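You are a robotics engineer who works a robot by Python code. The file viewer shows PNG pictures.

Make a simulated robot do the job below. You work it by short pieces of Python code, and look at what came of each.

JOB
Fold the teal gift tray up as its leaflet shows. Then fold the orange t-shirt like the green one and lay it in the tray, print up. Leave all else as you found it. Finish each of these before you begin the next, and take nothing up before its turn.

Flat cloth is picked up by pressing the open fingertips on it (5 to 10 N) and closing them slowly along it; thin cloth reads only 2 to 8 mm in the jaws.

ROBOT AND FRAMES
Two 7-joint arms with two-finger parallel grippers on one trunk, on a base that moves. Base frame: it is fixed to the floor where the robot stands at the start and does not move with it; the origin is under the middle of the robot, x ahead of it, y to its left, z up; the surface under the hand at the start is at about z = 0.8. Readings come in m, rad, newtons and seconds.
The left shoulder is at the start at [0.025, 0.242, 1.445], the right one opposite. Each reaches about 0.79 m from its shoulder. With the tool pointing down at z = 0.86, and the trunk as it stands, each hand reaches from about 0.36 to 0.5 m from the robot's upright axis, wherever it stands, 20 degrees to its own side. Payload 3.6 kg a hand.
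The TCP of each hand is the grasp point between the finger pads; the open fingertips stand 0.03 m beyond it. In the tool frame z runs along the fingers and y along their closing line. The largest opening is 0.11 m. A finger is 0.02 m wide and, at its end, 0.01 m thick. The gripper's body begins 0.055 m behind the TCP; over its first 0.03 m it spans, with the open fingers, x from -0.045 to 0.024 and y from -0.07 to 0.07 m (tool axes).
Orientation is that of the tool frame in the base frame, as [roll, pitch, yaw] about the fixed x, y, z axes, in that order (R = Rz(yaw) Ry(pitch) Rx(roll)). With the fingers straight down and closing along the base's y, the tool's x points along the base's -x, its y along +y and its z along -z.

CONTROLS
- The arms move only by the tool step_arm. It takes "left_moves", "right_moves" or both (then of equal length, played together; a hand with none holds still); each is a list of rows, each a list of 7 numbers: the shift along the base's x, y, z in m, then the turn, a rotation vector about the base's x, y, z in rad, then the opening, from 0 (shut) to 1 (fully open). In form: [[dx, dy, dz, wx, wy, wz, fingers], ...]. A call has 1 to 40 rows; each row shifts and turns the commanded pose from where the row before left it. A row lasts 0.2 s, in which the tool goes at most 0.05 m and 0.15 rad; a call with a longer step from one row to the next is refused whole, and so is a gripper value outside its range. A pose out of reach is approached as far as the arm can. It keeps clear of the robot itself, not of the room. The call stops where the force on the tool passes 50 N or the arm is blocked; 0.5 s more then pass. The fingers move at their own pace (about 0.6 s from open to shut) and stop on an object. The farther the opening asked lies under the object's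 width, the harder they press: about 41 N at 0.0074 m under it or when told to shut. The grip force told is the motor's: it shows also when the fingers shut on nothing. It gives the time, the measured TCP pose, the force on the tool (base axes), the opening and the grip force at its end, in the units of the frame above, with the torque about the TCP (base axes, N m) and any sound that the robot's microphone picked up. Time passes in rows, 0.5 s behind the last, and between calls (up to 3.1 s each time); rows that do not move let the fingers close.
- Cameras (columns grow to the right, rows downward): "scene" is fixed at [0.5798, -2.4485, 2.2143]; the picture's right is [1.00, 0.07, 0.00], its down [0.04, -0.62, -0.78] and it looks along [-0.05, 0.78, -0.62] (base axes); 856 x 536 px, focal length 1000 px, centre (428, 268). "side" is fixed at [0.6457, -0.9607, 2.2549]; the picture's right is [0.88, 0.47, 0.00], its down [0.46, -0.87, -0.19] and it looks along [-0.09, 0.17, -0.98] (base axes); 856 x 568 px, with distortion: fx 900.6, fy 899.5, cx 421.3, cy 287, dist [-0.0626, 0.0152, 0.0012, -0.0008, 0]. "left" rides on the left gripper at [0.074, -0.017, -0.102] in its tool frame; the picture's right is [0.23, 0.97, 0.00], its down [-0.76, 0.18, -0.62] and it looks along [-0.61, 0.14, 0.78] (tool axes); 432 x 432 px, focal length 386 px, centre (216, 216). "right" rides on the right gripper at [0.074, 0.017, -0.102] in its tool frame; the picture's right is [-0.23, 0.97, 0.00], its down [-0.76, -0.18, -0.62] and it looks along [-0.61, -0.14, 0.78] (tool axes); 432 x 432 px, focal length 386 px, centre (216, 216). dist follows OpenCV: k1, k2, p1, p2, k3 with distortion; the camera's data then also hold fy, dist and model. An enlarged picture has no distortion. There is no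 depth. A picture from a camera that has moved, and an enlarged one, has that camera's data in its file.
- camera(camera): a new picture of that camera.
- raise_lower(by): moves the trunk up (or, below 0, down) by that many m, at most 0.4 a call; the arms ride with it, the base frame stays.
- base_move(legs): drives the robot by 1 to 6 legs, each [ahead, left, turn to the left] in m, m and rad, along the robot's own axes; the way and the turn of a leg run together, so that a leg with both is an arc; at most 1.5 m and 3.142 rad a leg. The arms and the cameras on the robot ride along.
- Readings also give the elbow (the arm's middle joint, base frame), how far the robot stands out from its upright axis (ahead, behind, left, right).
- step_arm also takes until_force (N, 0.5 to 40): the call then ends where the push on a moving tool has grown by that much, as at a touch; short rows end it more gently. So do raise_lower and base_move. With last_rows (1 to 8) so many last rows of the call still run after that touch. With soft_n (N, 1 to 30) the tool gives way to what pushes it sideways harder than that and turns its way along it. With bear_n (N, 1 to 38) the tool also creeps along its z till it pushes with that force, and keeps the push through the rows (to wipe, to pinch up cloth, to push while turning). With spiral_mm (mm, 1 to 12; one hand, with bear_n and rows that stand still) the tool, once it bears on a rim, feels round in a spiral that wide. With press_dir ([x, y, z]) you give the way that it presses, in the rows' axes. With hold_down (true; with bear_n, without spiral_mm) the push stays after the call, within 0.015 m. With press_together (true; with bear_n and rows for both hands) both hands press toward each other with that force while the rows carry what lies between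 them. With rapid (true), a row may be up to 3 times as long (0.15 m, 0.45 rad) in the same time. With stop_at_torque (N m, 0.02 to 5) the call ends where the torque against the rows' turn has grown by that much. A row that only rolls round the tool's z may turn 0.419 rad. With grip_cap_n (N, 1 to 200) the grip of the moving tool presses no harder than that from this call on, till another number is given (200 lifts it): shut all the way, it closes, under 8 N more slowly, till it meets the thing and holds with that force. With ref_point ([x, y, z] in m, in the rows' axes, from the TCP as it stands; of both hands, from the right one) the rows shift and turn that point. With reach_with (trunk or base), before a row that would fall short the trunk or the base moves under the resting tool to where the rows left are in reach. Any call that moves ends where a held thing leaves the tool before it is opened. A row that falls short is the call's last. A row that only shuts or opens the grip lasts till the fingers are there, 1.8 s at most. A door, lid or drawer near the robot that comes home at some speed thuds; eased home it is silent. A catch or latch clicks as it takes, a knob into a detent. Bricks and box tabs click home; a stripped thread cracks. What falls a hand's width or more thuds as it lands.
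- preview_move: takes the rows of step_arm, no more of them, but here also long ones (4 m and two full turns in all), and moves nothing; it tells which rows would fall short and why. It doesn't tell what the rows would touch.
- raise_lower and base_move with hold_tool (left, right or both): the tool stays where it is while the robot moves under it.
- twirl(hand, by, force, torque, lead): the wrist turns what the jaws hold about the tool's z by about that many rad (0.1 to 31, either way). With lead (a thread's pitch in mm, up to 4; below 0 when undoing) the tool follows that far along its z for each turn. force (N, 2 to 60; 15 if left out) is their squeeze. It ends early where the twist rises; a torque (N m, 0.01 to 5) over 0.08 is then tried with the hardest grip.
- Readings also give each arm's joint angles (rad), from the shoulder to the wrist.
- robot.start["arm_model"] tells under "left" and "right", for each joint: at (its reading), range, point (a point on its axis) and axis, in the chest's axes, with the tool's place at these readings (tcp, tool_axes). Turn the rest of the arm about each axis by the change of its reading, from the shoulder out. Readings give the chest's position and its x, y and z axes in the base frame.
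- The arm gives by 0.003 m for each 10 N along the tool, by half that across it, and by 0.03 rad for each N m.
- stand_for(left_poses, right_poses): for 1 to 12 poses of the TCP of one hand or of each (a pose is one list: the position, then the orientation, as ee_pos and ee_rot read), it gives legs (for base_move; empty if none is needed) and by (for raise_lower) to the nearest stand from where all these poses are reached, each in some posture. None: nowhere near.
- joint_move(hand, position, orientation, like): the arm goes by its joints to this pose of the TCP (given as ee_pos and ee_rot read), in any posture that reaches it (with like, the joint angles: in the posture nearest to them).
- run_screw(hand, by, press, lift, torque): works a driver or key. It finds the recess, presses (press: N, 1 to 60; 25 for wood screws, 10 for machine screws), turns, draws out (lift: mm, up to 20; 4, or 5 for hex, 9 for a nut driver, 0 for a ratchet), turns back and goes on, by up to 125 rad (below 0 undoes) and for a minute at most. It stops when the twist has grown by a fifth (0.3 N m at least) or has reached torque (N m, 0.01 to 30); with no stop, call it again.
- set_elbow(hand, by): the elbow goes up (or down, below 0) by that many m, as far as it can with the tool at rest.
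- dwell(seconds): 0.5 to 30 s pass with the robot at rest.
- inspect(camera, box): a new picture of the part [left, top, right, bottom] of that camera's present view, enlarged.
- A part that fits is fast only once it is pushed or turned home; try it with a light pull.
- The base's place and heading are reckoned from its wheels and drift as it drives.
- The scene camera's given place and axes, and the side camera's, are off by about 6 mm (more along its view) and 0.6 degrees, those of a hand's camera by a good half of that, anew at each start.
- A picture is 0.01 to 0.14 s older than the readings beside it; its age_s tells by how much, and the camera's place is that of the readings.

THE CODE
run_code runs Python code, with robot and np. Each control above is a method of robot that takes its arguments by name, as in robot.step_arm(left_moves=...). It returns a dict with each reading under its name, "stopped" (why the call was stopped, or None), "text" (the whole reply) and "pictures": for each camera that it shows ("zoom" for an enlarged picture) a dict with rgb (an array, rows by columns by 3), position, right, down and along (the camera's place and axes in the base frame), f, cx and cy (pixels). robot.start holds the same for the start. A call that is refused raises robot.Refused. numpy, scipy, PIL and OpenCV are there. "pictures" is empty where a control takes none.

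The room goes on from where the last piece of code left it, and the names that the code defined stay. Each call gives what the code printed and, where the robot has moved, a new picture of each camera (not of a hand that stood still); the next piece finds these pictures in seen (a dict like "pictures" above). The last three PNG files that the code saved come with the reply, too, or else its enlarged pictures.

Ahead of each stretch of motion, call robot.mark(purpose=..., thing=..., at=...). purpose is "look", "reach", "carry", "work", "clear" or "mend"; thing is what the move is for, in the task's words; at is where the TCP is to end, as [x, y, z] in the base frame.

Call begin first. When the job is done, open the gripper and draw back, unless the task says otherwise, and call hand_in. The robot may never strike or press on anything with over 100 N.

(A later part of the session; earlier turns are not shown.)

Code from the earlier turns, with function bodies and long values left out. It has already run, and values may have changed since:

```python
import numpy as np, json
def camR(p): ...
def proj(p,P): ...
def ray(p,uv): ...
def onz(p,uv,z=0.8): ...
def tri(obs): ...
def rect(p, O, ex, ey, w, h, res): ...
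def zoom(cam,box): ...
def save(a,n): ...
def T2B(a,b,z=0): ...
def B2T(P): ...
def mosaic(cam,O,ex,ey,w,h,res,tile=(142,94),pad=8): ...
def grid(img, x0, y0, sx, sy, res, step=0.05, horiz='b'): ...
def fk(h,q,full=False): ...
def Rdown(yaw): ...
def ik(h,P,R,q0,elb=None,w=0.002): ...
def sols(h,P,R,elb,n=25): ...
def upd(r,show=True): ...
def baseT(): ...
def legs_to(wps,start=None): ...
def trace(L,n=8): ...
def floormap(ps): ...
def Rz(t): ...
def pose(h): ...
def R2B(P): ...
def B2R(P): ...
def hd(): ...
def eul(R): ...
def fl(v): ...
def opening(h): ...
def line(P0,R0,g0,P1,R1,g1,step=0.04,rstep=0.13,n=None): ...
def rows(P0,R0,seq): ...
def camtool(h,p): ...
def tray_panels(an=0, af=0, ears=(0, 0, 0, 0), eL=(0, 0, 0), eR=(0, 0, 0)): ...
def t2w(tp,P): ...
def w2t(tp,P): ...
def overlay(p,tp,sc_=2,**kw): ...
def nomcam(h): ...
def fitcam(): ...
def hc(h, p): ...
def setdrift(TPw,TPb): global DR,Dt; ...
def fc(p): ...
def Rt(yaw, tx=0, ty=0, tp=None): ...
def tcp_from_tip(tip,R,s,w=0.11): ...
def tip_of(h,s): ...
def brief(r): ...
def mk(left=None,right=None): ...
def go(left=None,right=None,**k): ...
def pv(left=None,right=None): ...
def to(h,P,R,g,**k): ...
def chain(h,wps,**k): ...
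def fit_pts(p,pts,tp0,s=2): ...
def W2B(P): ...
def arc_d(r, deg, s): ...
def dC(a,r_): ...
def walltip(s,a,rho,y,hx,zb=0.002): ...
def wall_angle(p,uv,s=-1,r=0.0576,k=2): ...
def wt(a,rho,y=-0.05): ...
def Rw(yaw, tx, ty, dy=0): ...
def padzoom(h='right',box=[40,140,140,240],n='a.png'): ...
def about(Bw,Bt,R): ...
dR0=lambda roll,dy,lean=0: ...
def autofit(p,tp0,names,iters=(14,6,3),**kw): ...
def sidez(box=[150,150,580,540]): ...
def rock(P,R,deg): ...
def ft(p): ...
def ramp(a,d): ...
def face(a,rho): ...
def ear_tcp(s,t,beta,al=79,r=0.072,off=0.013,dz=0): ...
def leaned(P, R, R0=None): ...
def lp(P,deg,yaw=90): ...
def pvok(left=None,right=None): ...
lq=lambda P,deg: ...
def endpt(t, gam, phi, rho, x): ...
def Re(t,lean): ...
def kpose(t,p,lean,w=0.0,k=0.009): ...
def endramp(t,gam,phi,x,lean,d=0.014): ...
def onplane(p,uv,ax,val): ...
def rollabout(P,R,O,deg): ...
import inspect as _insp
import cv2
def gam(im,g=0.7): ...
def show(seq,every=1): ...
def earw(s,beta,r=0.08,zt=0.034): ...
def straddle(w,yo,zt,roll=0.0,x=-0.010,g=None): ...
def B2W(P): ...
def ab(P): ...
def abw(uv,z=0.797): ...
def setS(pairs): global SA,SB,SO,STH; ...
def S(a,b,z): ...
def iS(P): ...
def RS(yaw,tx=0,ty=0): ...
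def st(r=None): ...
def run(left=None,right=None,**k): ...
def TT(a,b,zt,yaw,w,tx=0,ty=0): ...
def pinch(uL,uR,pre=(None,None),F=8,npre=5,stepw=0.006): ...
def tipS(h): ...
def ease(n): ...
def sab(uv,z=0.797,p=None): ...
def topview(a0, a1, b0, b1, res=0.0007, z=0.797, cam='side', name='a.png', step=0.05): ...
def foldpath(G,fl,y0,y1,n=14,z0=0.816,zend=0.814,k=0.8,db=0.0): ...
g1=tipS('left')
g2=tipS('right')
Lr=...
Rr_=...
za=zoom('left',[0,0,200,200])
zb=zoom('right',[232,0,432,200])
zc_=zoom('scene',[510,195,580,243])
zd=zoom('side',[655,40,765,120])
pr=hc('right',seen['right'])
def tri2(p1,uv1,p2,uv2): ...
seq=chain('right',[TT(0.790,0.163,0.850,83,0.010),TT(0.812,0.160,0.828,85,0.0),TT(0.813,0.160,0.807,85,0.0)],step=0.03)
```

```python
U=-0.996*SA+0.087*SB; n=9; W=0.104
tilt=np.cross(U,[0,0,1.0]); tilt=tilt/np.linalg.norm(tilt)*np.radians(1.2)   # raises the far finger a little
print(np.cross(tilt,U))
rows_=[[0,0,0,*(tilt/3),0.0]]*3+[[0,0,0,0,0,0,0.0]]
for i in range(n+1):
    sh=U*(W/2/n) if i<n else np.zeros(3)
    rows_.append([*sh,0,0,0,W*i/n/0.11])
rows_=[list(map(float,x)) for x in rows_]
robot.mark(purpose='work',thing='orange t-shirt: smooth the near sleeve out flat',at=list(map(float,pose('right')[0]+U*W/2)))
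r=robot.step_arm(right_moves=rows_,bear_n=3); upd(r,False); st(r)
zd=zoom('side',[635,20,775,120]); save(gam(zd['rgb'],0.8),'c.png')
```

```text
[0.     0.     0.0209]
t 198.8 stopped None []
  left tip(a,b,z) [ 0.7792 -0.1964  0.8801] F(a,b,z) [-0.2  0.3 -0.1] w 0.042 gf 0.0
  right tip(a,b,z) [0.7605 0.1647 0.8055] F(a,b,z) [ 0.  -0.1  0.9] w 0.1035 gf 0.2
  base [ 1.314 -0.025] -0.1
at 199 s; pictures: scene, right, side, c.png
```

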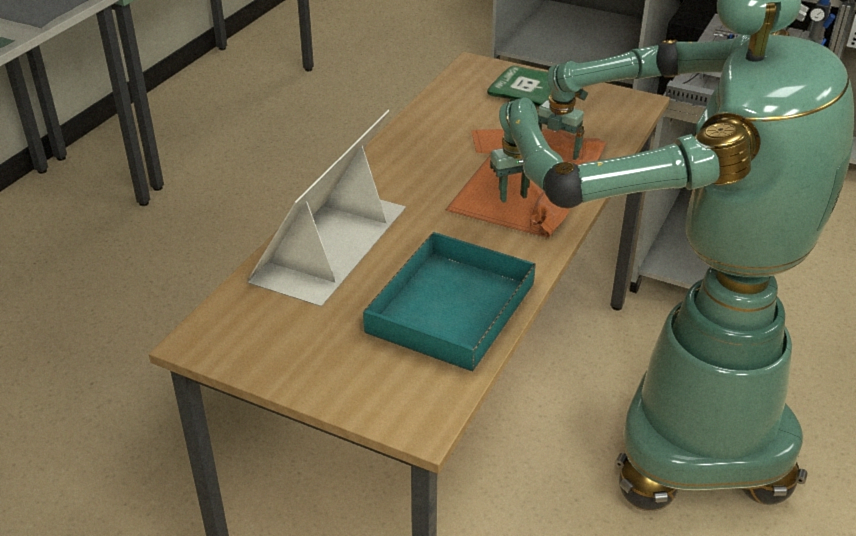

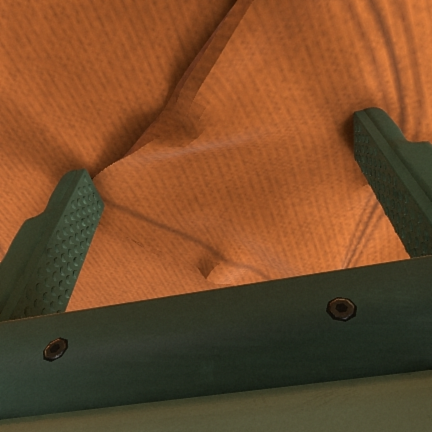

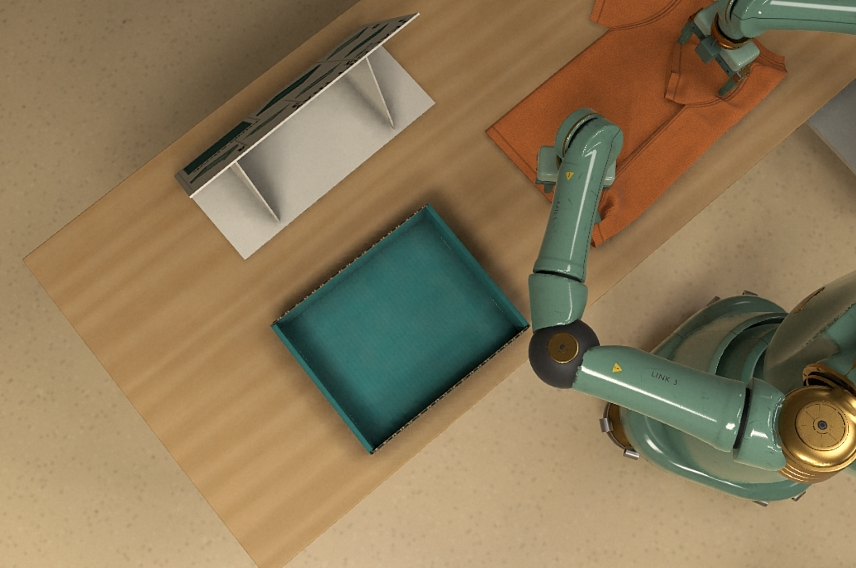

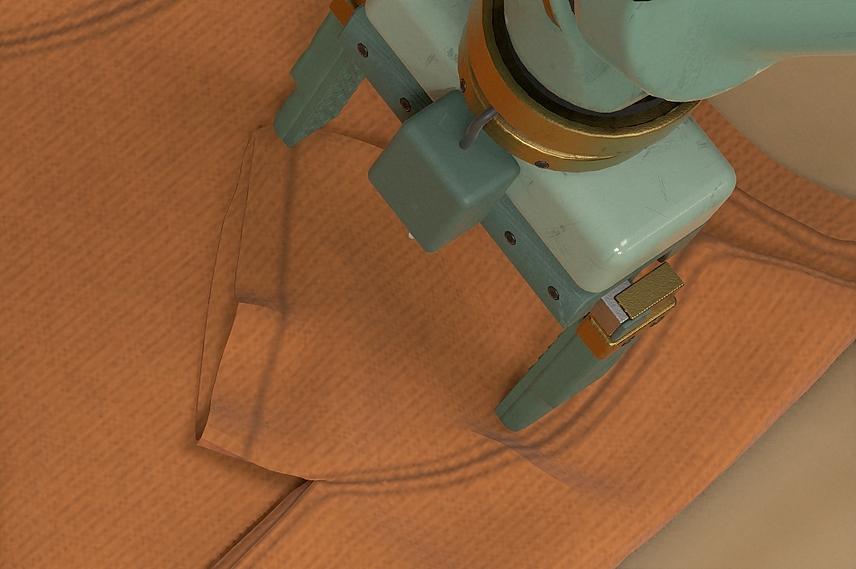

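```python
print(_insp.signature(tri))
# bring the scene camera into S coordinates with a local offset taken from known cloth corners
sc_=seen['scene']
def scab(uv,z,p=None): return B2T(onz(p or sc_,uv,z))[:2]
zc_=zoom('scene',[510,195,580,243]); save(gam(zc_['rgb'],0.8),'b.png')
zf=zoom('scene',[430,190,500,238]); save(gam(zf['rgb'],0.8),'c.png')
print('far hem corner by scene',scab((447.5,210),0.797),'by side',sab((485,130)))
pl=hc('left',robot.camera(camera='left')['pictures']['left']); save(cv2.resize(gam(pl['rgb'],0.75),None,fx=2,fy=2),'a.png')
```

```text
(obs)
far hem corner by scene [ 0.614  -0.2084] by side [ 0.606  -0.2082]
at 199 s; pictures: b.png, c.png, a.png
```

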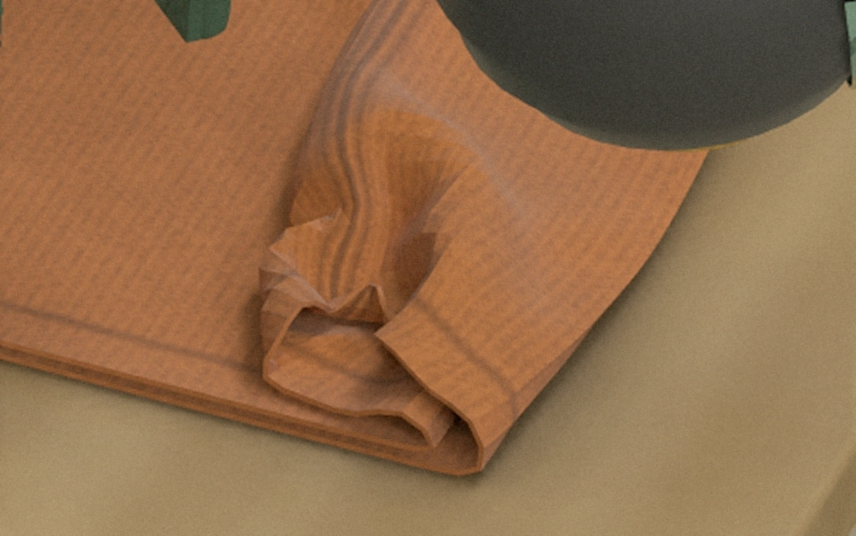

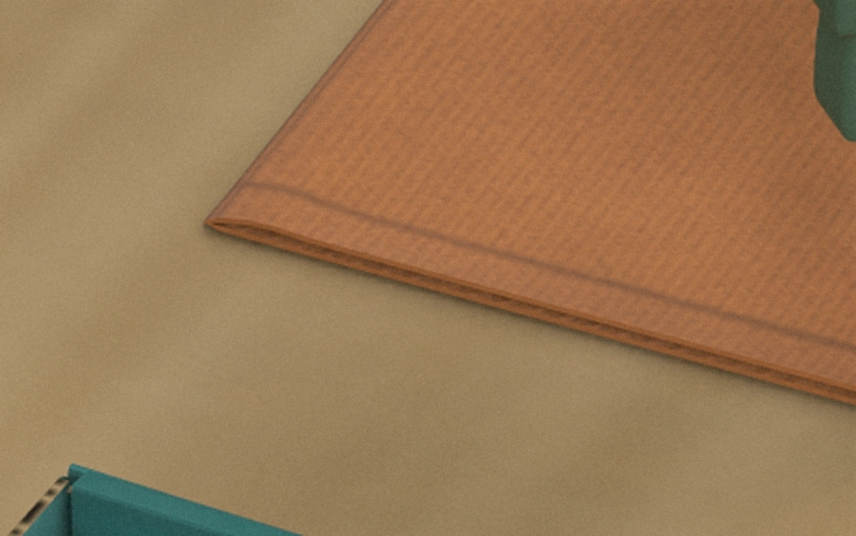

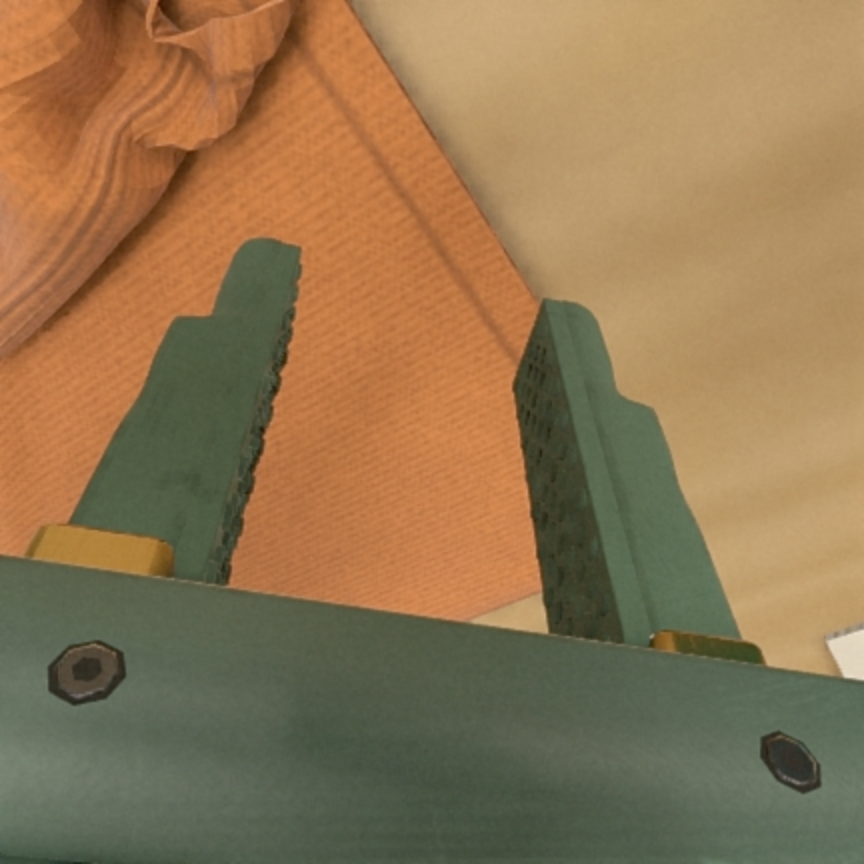

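```python
def scS(p,uv,z): q=B2T(onz(p,uv,z-0.002))[:2]; return np.array([q[0]-0.008,q[1],z])
for nm,uvl,uvs in [('tip',(69.5,70),(338,215)),('peak',(76,17),(375,286)),('edge',(105,72),(272,248))]:
    best=min(((np.linalg.norm(iS(onz(pl,uvl,z))-scS(zc_,uvs,z)),z) for z in np.arange(0.80,0.85,0.001)))
    print(nm,np.round(iS(onz(pl,uvl,best[1])),3),round(best[0],4))
for nm,uvs,z in [('dip',(410,265),0.806),('hem loop',(480,470),0.80),('far loop',(265,378),0.808),('front hem kink',(378,335),0.82)]: print(nm,np.round(scS(zc_,uvs,z),3))
im=topview(0.66,0.94,-0.26,0.32,res=0.0006)
```

```text
tip [ 0.823 -0.145  0.814] 0.0066
peak [ 0.839 -0.163  0.812] 0.0062
edge [ 0.813 -0.157  0.809] 0.0068
dip [ 0.834 -0.147  0.806]
hem loop [ 0.872 -0.203  0.8  ]
far loop [ 0.823 -0.203  0.808]
front hem kink [ 0.844 -0.193  0.82 ]
at 199 s; pictures: a.png
```

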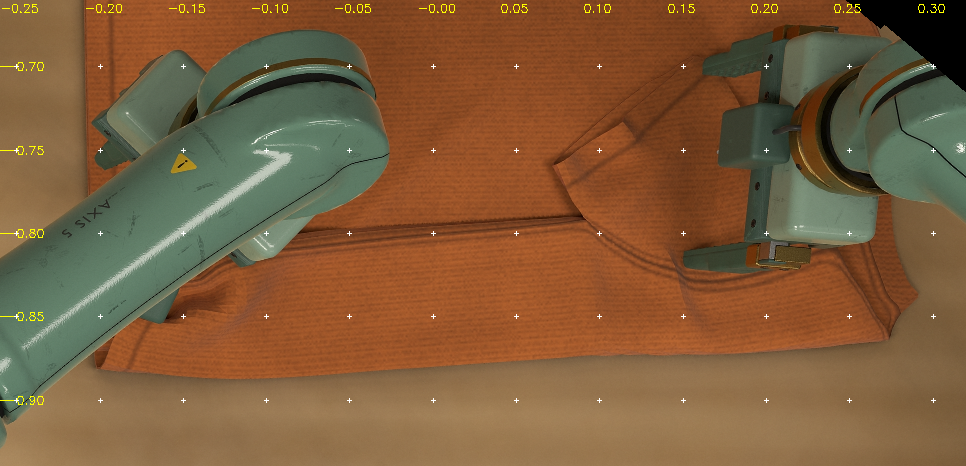

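```python
zf=zoom('scene',[460,115,540,165]); save(gam(zf['rgb'],0.8),'c.png')
print(scS(sc_,(473,129.5),0.799), scS(sc_,(477,151),0.799), 'side low',sab((590,19.5)))
C3=np.array([0.606,-0.208]); u3=np.array([1,1])/2**.5
C4=np.array([0.500,0.174]); u4=np.array([0.975,-0.22]); w0=0.031
for fw in (0.11,0.13):
    c3=C3+u3*(0.011+w0/2)+[fw,0]; c4=C4+u4*(0.012+w0/2)+[fw,0]
    Ls=chain('left',[TT(*c3,0.86,-45,w0),TT(*c3,0.802,-45,w0)]); Rs=chain('right',[TT(0.75,0.165,0.86,80,w0),TT(*c4,0.86,77,w0),TT(*c4,0.802,77,w0)])
    print(fw); pvok(Ls,Rs)
```

```text
[0.5024 0.1733 0.799 ] [0.5585 0.0753 0.799 ] side low [0.5668 0.0701]
0.11
right hand would fall short: row 5, 6, 7 (row 5: the arm is stretched; short by 0.006 m and 0.0 rad; the last pose is in reach with the trunk moved by -0.15 m; with reach_with the robot looks for a place from which the rows are in reach)
0.13
every row is in reach
at 199 s; pictures: scene, side, c.png
```

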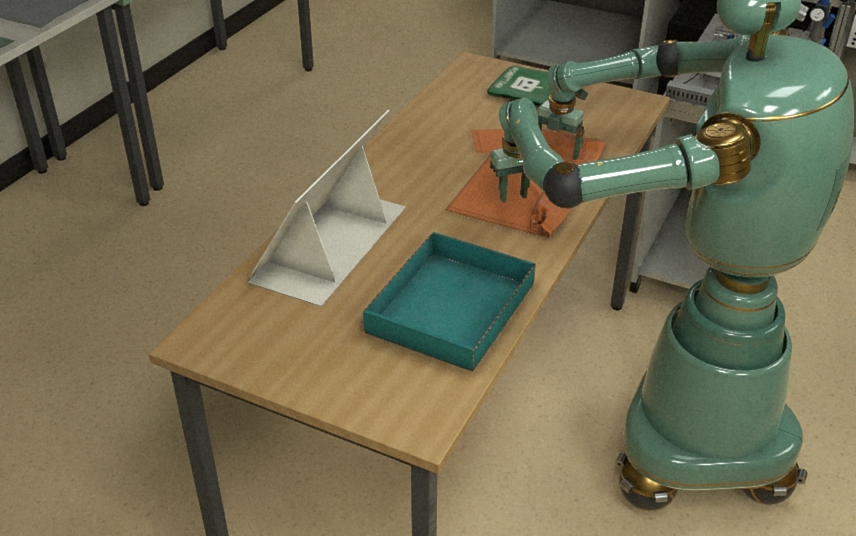

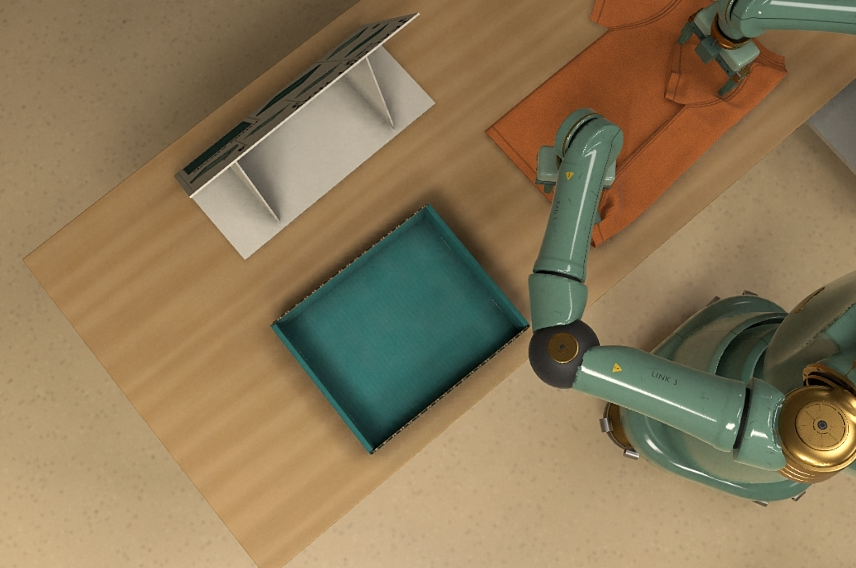

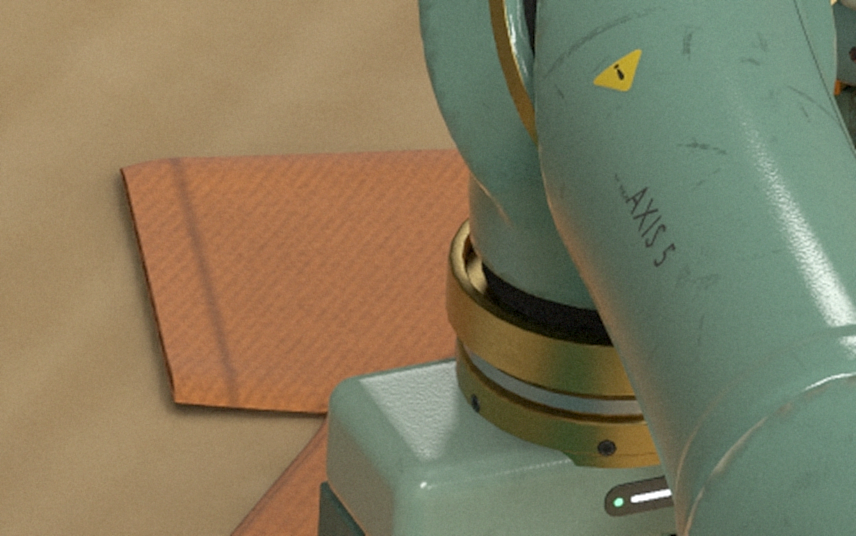

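```python
fw=0.135; C4=np.array([0.505,0.173])
c3=C3+u3*(0.011+w0/2); c4=C4+u4*(0.012+w0/2)
g2=tipS('right')
Rs=[TT(g2[0],g2[1],0.822,85,0.104),TT(g2[0]-0.006,g2[1],0.845,84,0.104)]
Rs+=line(*Rs[-1],*TT(c4[0]+fw,c4[1],0.865,77,w0),n=3)
Ls=line(*pose('left'),opening('left'),*TT(c3[0]+fw,c3[1],0.865,-45,w0),n=5)
if pvok(Ls,Rs):
    robot.mark(purpose='reach',thing='orange t-shirt: far hem corner and far sleeve',at=list(map(float,S(*c4,0.895))))
    r=run(Ls,Rs)
    r=robot.base_move(legs=[[fw,0,0]]); upd(r,False); st(r)
```

```text
every row is in reach
t 200.4 stopped None []
  left tip(a,b,z) [ 0.7602 -0.1886  0.8648] F(a,b,z) [-0.   0.3  0.1] w 0.03 gf 0.1
  right tip(a,b,z) [0.6673 0.1668 0.8663] F(a,b,z) [0.3 0.1 0.1] w 0.0306 gf 0.0
  base [ 1.314 -0.025] -0.1
t 203.3 stopped None []
  left tip(a,b,z) [ 0.624  -0.1897  0.8641] F(a,b,z) [-0.2  0.   0.1] w 0.03 gf 0.1
  right tip(a,b,z) [0.5307 0.1658 0.8653] F(a,b,z) [ 0.1 -0.3  0.2] w 0.0306 gf 0.2
  base [ 1.18 -0.02] -0.1
at 203 s; pictures: scene, right, left, side
```

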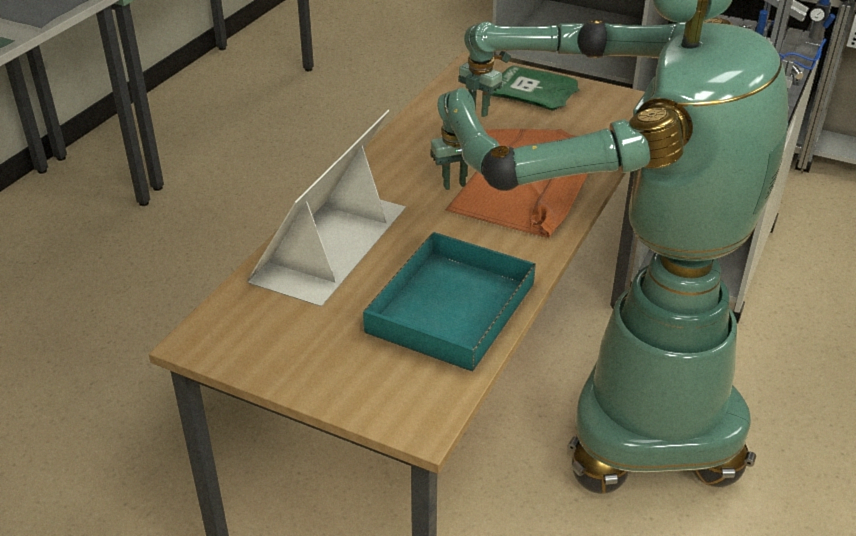

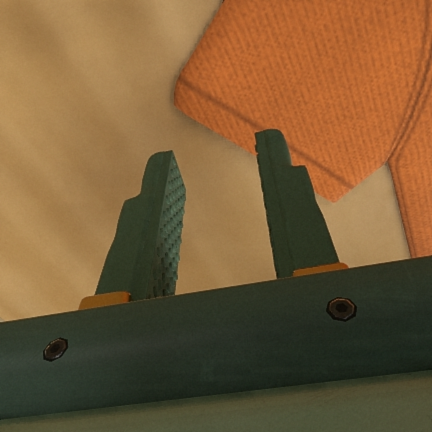

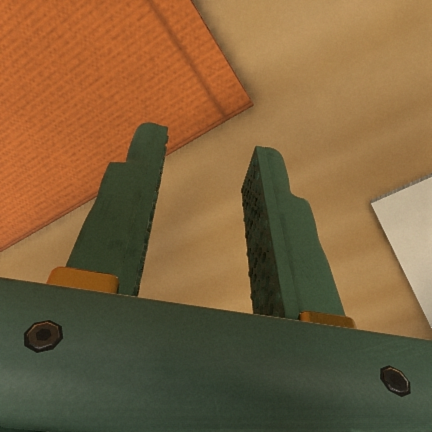

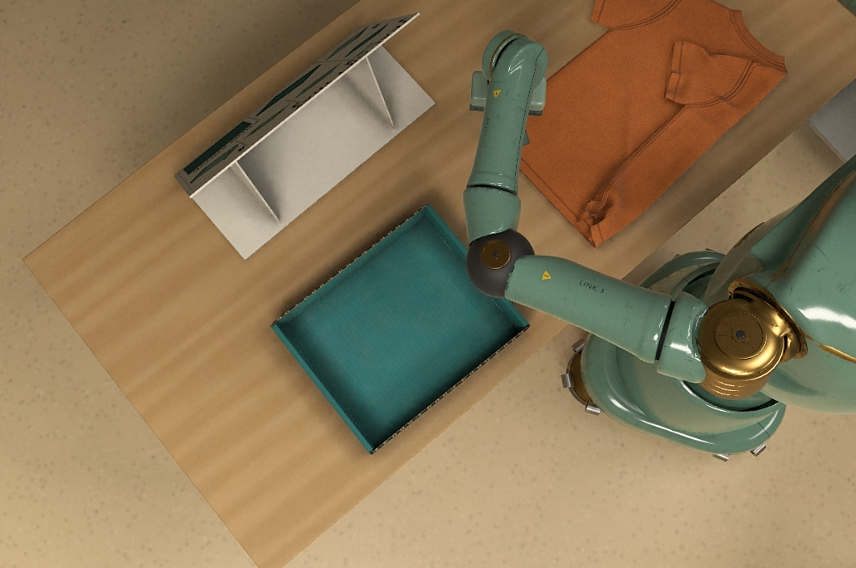

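```python
pl=hc('left',seen['left']); pr=hc('right',seen['right'])
print('C3',iS(onz(pl,(253,103.5),0.8)),'side edge',iS(onz(pl,(2,250),0.8)))
print('C4',iS(onz(pr,(173.5,103),0.801)),'low',iS(onz(pr,(335,203),0.801)),'armpit',iS(onz(pr,(388,161),0.801)),'top edge',iS(onz(pr,(222,2),0.801)))
im=topview(0.53,0.94,-0.26,0.32,res=0.0006)
```

```text
C3 [ 0.6079 -0.2054  0.8   ] side edge [ 0.6063 -0.0162  0.8   ]
C4 [0.5086 0.1741 0.801 ] low [0.568  0.0731 0.801 ] armpit [0.6037 0.0898 0.801 ] top edge [0.5516 0.2057 0.801 ]
at 203 s; pictures: a.png
```

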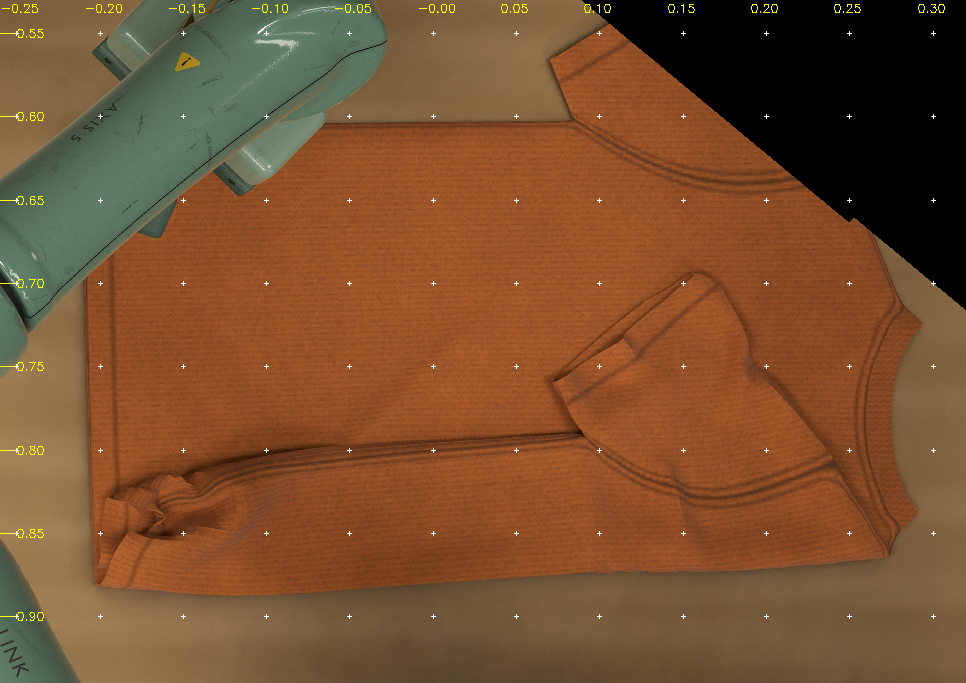

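```python
SO=SO+0.002*SA+0.003*SB
C3=np.array([0.606,-0.2084]); C4=np.array([0.5066,0.171]); u4=np.array([0.98,-0.19])
c3=C3+u3*(0.011+0.030/2); c4=C4+u4*(0.012+0.0306/2)
Ls=line(*pose('left'),opening('left'),*TT(*c3,0.807,-45,0.030),n=3); Rs=line(*pose('right'),opening('right'),*TT(*c4,0.807,79,0.0306),n=3)
if pvok(Ls,Rs):
    robot.mark(purpose='reach',thing='orange t-shirt: far hem corner and far sleeve',at=list(map(float,Rs[-1][0])))
    r=run(Ls,Rs)
    pl=hc('left',robot.camera(camera='left')['pictures']['left']); pr=hc('right',robot.camera(camera='right')['pictures']['right'])
    save(np.hstack([pl['rgb'],pr['rgb']]),'a.png')
    robot.mark(purpose='work',thing='orange t-shirt: pinch up the far hem corner and the far sleeve',at=list(map(float,S(*(c4+u4*0.012),0.831))))
    r=pinch(u3,u4,npre=5,stepw=0.0045)
```

```text
every row is in reach
t 204.3 stopped None []
  left tip(a,b,z) [ 0.6251 -0.1903  0.8074] F(a,b,z) [-0.1  0.7 -0.2] w 0.03 gf 0.1
  right tip(a,b,z) [0.5338 0.1656 0.8071] F(a,b,z) [ 0.1 -0.2  0.2] w 0.0306 gf 0.1
  base [ 1.179 -0.023] -0.1
t 205.4 stopped None []
  left tip(a,b,z) [ 0.6245 -0.19    0.7995] F(a,b,z) [ 0.4 -0.5  9. ] w 0.03 gf 0.1
  right tip(a,b,z) [0.5337 0.1664 0.8009] F(a,b,z) [-1.  -0.2  7.1] w 0.0306 gf 0.2
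  base [ 1.179 -0.023] -0.1
t 207.3 stopped None []
  left tip(a,b,z) [ 0.6323 -0.1826  0.7996] F(a,b,z) [-0.6 -1.   9.5] w 0.0039 gf 6.2
  right tip(a,b,z) [0.545  0.1637 0.8011] F(a,b,z) [-1.   0.   6.9] w 0.0 gf 31.7
  base [ 1.179 -0.023] -0.1
at 207 s; pictures: scene, right, left, side, a.png
```

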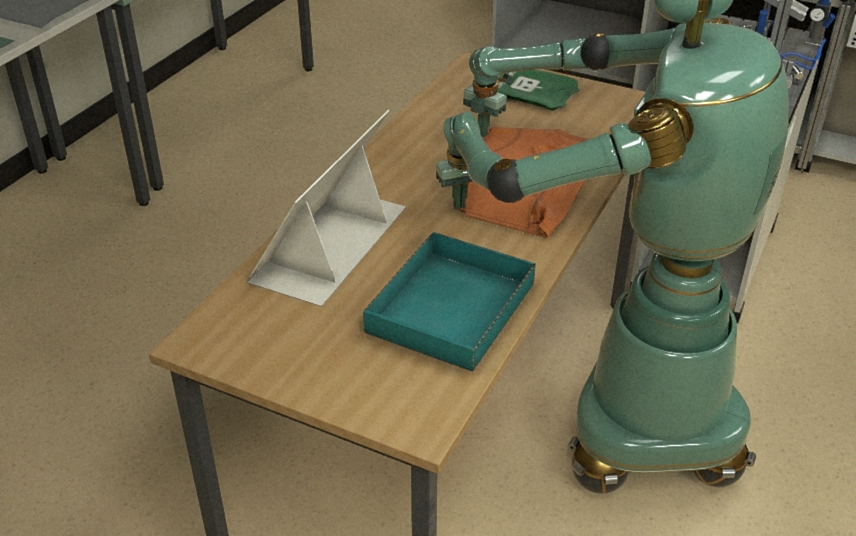

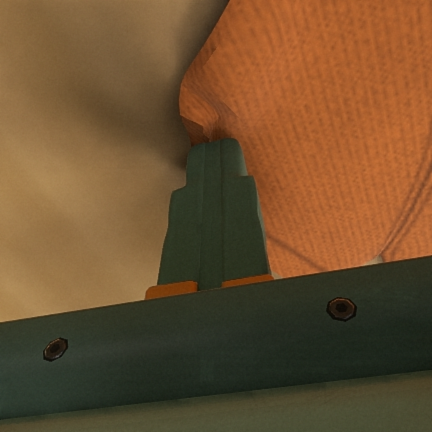

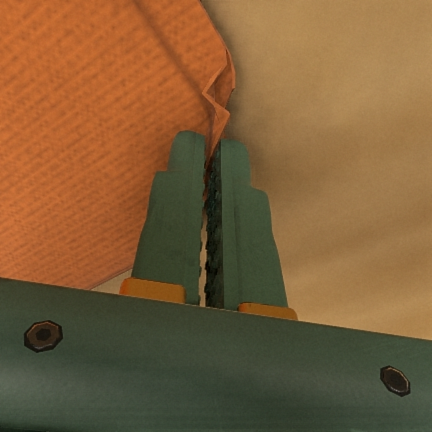

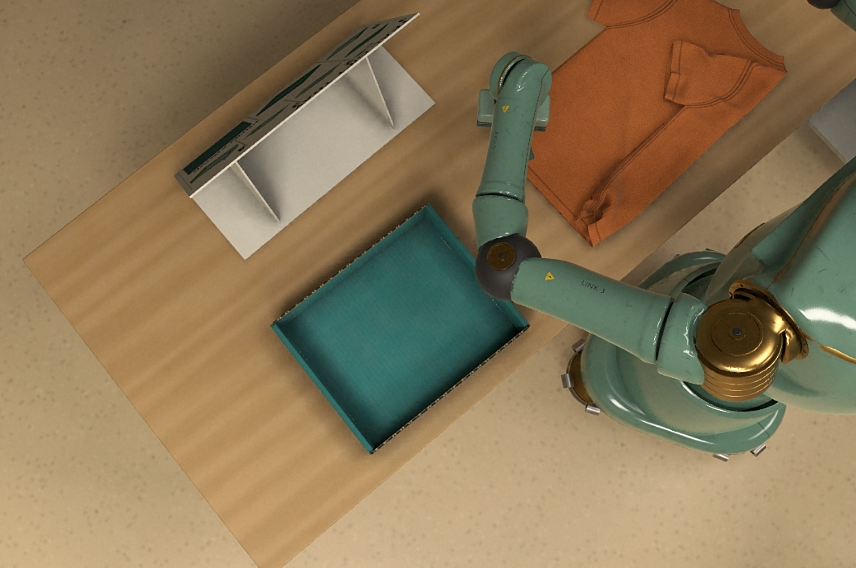

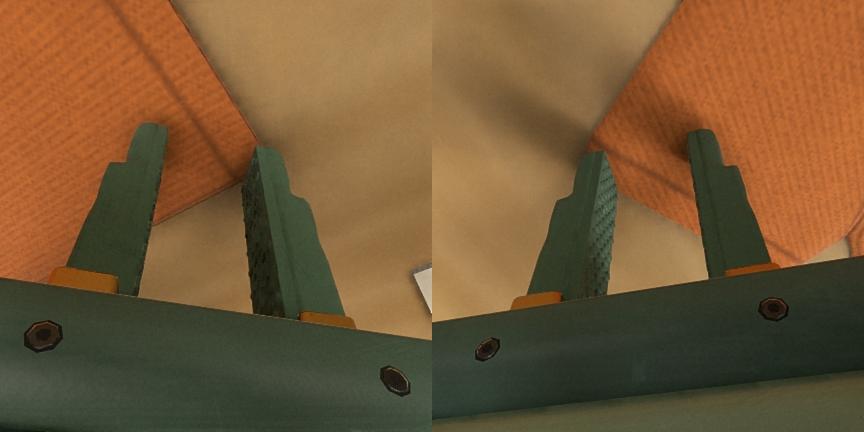

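```python
za=zoom('left',[160,50,280,170]); zb=zoom('right',[150,50,270,170])
save(np.hstack([gam(za['rgb'],0.7),gam(zb['rgb'],0.7)]),'a.png')
zc_=zoom('scene',[435,185,495,225]); save(gam(zc_['rgb'],0.8),'b.png')
zd=zoom('scene',[460,110,520,150]); save(gam(zd['rgb'],0.8),'c.png')
r=robot.camera(camera='left'); print(r['text'][:600])
```

```text
taken
at 207 s; pictures: a.png, b.png, c.png
```

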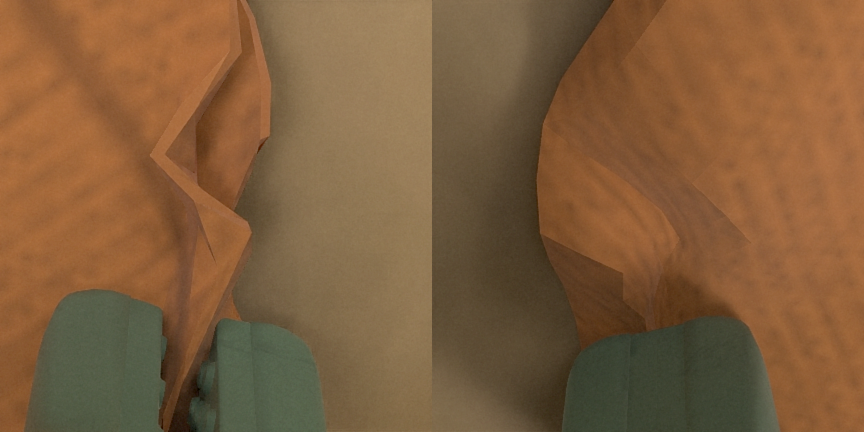

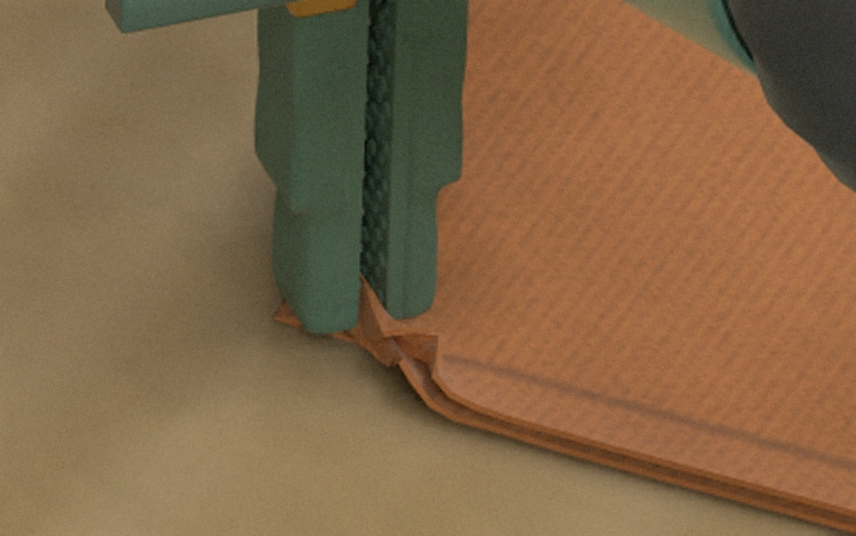

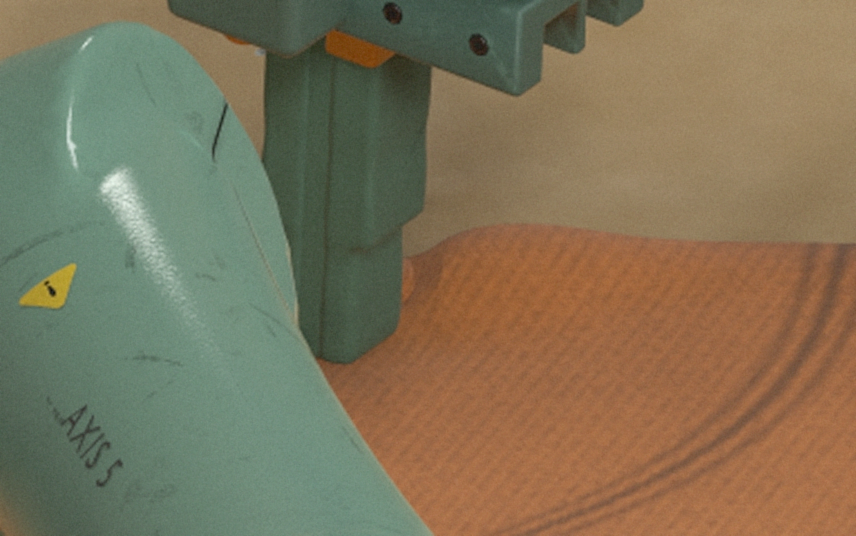

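```python
g3=tipS('left'); g4=tipS('right'); print(g3,g4)
ML,MR=0.690,0.658     # mirror lines for hem and sleeve
def arc(G,m,y0,y1,s,z0=0.806,zend=0.815,k=0.8):
    r=G[0]-m; th_=np.pi*s
    return TT(m+r*np.cos(th_),G[1],z0+(zend-z0)*s+k*abs(r)*np.sin(th_)+0.0025,y0+(y1-y0)*s,0)
ss=[0.02,0.06,0.11,0.17]
Lf=[TT(g3[0],g3[1],g3[2]+0.001,-45,0)]*2+[arc(g3,ML,-45,-135,s,k=0.85) for s in ss]
Rf=[TT(g4[0],g4[1],g4[2]+0.001,79,0)]*2+[arc(g4,MR,79,101,s,zend=0.820) for s in ss]
if pvok(Lf,Rf):
    robot.mark(purpose='work',thing='orange t-shirt: fold the far side and sleeve onto the back',at=list(map(float,arc(g4,MR,79,101,1.0)[0])))
    r=run(Lf,Rf)
    z5=zoom('scene',[420,90,620,240]); save(z5['rgb'],'b.png')
```

```text
[ 0.6323 -0.1826  0.7996] [0.545  0.1637 0.8011]
every row is in reach
t 209.0 stopped None []
  left tip(a,b,z) [ 0.641  -0.1823  0.8309] F(a,b,z) [-0.4  0.2 -0.1] w 0.0039 gf 5.6
  right tip(a,b,z) [0.5615 0.1646 0.8535] F(a,b,z) [-0.1 -0.   0.2] w 0.0 gf 31.9
  base [ 1.179 -0.023] -0.1
at 209 s; pictures: scene, right, left, side, b.png
```

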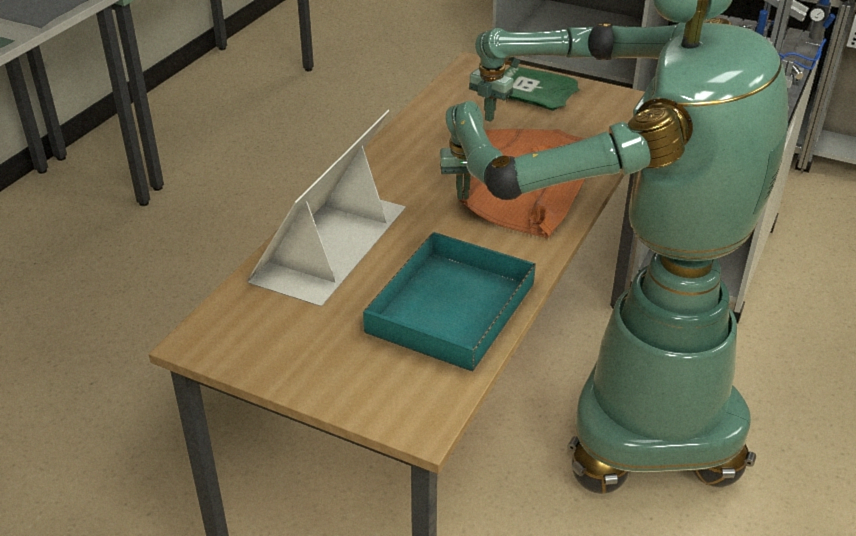

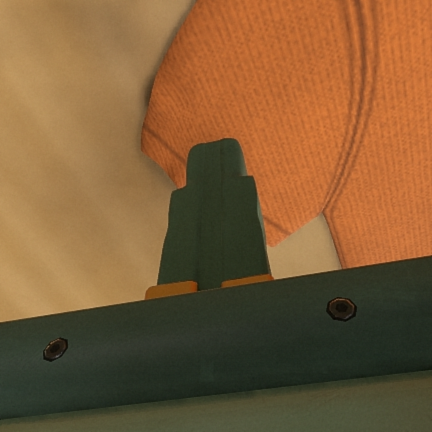

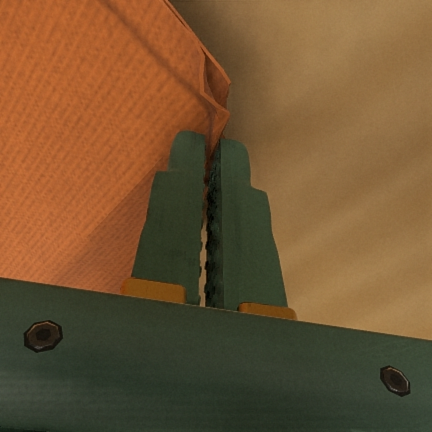

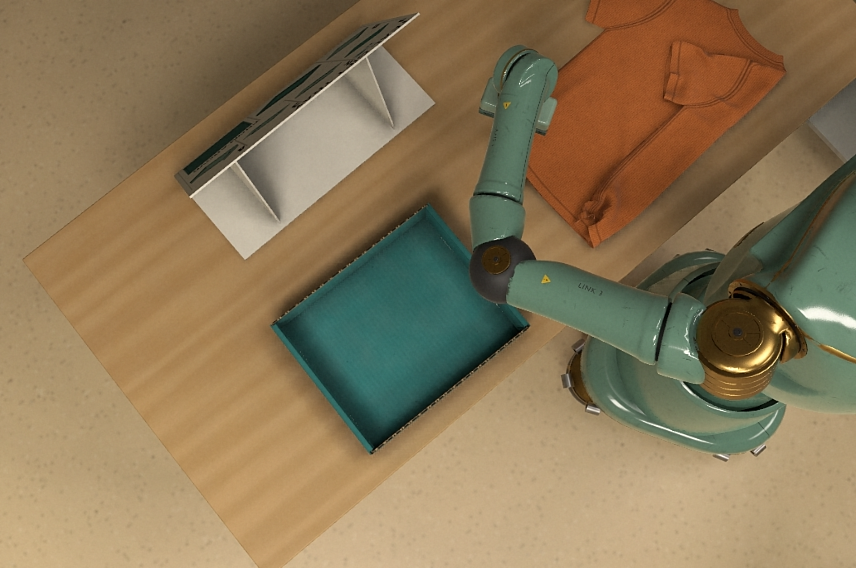

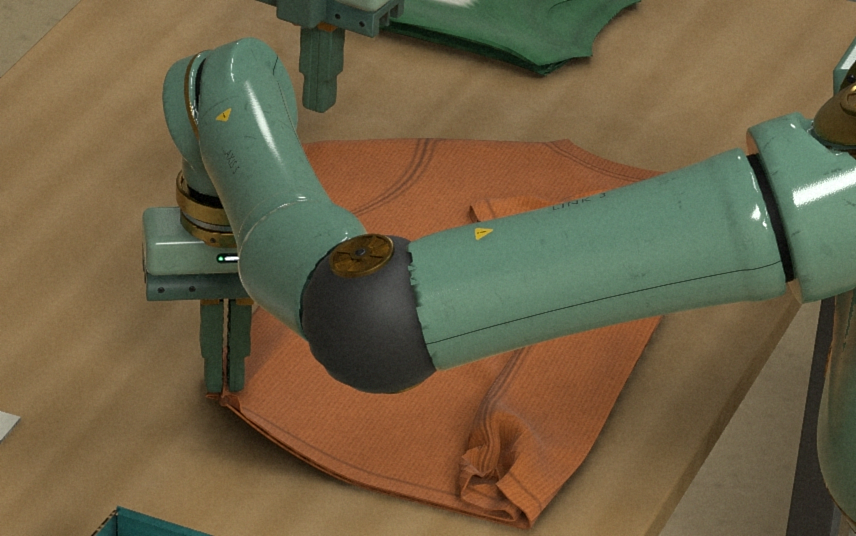

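```python
pr=hc('right',seen['right'])
C4=iS(onz(pr,(141,150),0.802))[:2]; print('C4',C4,'low',iS(onz(pr,(272,247),0.801)),'top',iS(onz(pr,(196,2),0.801)),iS(onz(pr,(153,82),0.802)))
w0=0.043; c4=C4+u4*(0.016+w0/2)
Rs=line(*pose('right'),opening('right'),*TT(*c4,0.828,79,w0),n=2); Rs+=line(*Rs[-1],*TT(*c4,0.807,79,w0),n=2)
if pvok(right=Rs):
    robot.mark(purpose='mend',thing='orange t-shirt: pinch the far sleeve again',at=list(map(float,Rs[-1][0])))
    r=run(right=Rs)
    pr=hc('right',robot.camera(camera='right')['pictures']['right']); save(pr['rgb'],'a.png')
    r=pinch(None,u4,npre=4,stepw=0.006)
    zb=zoom('right',[130,20,290,180]); save(gam(zb['rgb'],0.7),'b.png')
```

```text
C4 [0.5152 0.1576] low [0.5612 0.0637 0.801 ] top [0.5694 0.2116 0.801 ] [0.5375 0.1879 0.802 ]
every row is in reach
t 210.3 stopped None []
  left tip(a,b,z) [ 0.6409 -0.1824  0.8305] F(a,b,z) [-0.   0.3  0. ] w 0.0039 gf 5.7
  right tip(a,b,z) [0.5512 0.15   0.8065] F(a,b,z) [-0.1 -0.   0.4] w 0.0426 gf 0.2
  base [ 1.179 -0.023] -0.1
t 211.2 stopped None []
  left tip(a,b,z) [ 0.6417 -0.1824  0.8312] F(a,b,z) [-0.2  0.4 -0.3] w 0.0039 gf 5.8
  right tip(a,b,z) [0.5508 0.1498 0.801 ] F(a,b,z) [2.7 0.2 9.6] w 0.0426 gf 0.0
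  base [ 1.179 -0.023] -0.1
t 213.1 stopped None []
  left tip(a,b,z) [ 0.6412 -0.1823  0.8308] F(a,b,z) [-0.3  0.2 -0.1] w 0.0039 gf 5.8
  right tip(a,b,z) [0.5679 0.1462 0.8009] F(a,b,z) [-2.   0.3  7.5] w 0.0039 gf 13.8
  base [ 1.179 -0.023] -0.1
at 213 s; pictures: scene, right, side, a.png, b.png
```

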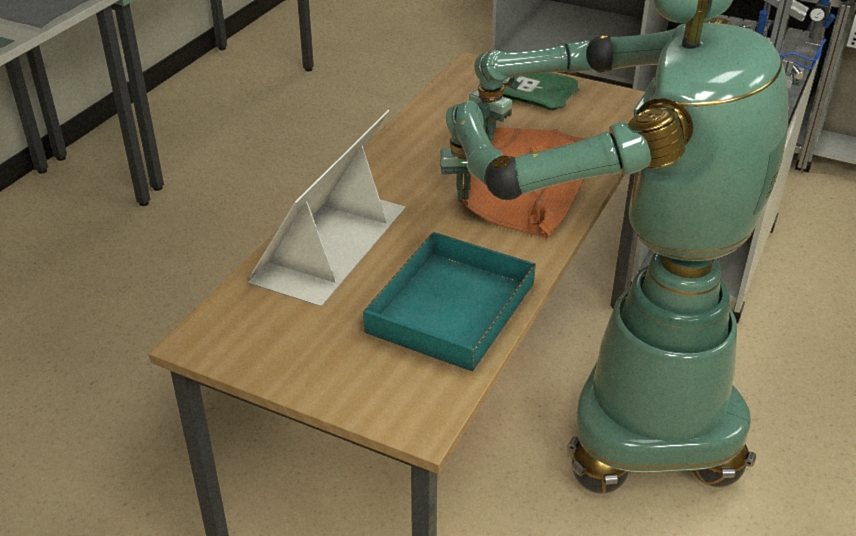

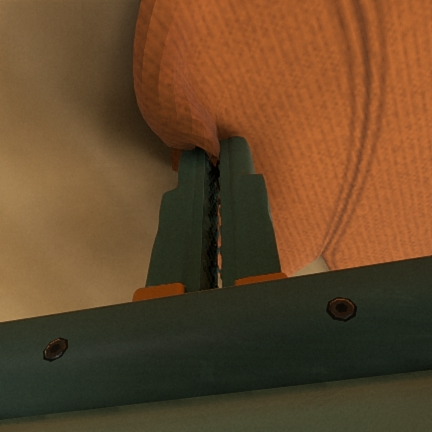

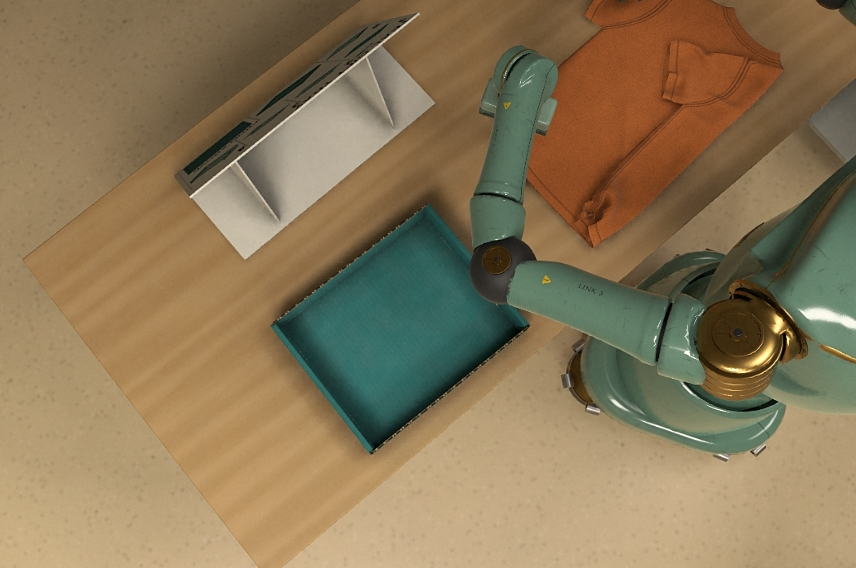

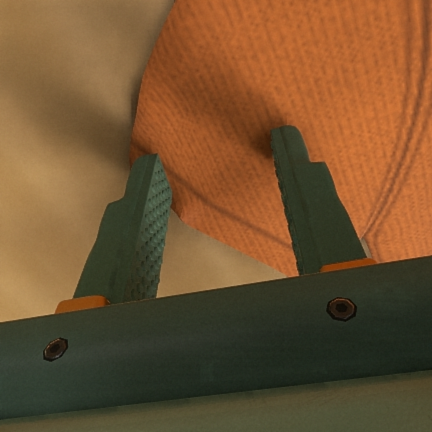

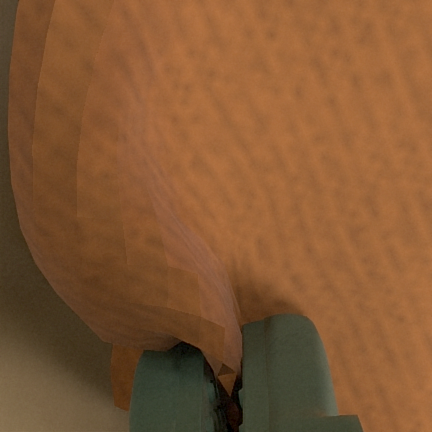

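```python
im=topview(0.53,0.94,-0.26,0.32,res=0.0006)
print(tipS('left'),tipS('right'))
```

```text
[ 0.6412 -0.1823  0.8308] [0.5679 0.1462 0.8009]
at 213 s; pictures: a.png
```

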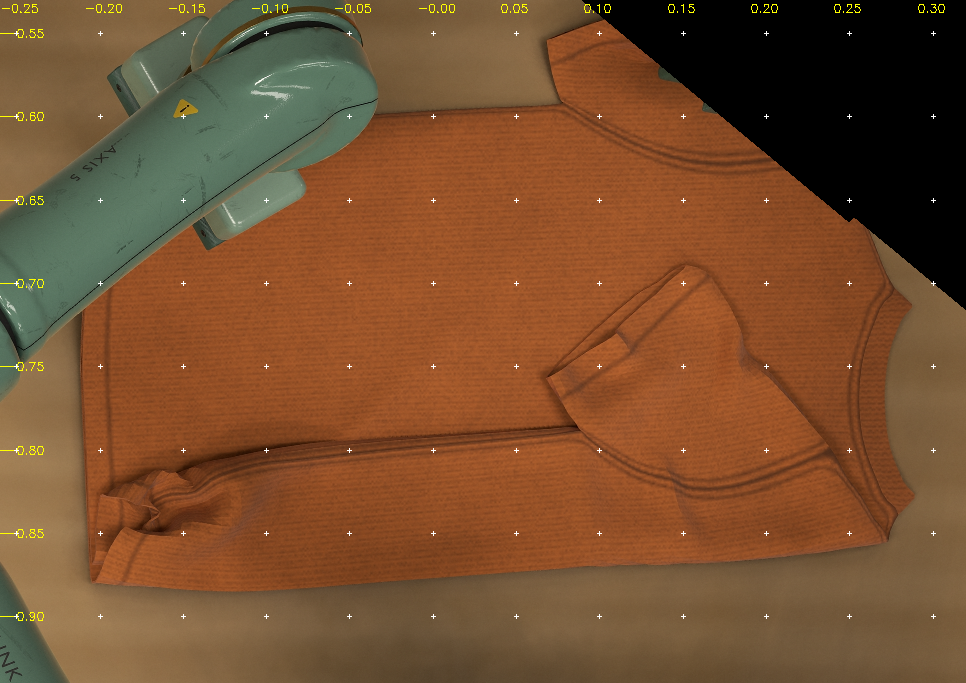

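```python
g4=tipS('right'); MR=0.654
def arc2(G,m,y0,y1,s,db=0,z0=0.806,zend=0.815,k=0.8,zo=0.0):
    r=G[0]-m; th_=np.pi*s
    return TT(m+r*np.cos(th_),G[1]+db*s,z0+(zend-z0)*s+k*abs(r)*np.sin(th_)+zo,y0+(y1-y0)*s,0)
ss=ease(17)
Lf=[arc2(g3,ML,-45,-135,max(s,0.17),db=-0.002,k=0.85,z0=0.8085,zend=0.814) for s in ss]
Rf=[arc2(g4,MR,79,101,s,db=0.007,k=0.85,zend=0.820,zo=0.0022) for s in ss]
if pvok(Lf,Rf):
    robot.mark(purpose='work',thing='orange t-shirt: fold the far side and sleeve onto the back',at=list(map(float,Rf[-1][0])))
    r=run(Lf,Rf)
    z5=zoom('scene',[440,110,640,245]); save(z5['rgb'],'b.png')
    im=topview(0.53,0.94,-0.26,0.32,res=0.0006)
```

```text
every row is in reach
Traceback (most recent call last):
  File "code116", line 10, in <module>
    r=run(Lf,Rf)
  File "code94", line 19, in run
    r=robot.step_arm(**mk(left,right),**k); upd(r,False); st(r); return r
Refused: row 8 steps farther than a row can; nothing moved
at 213 s; pictures: scene, side
```

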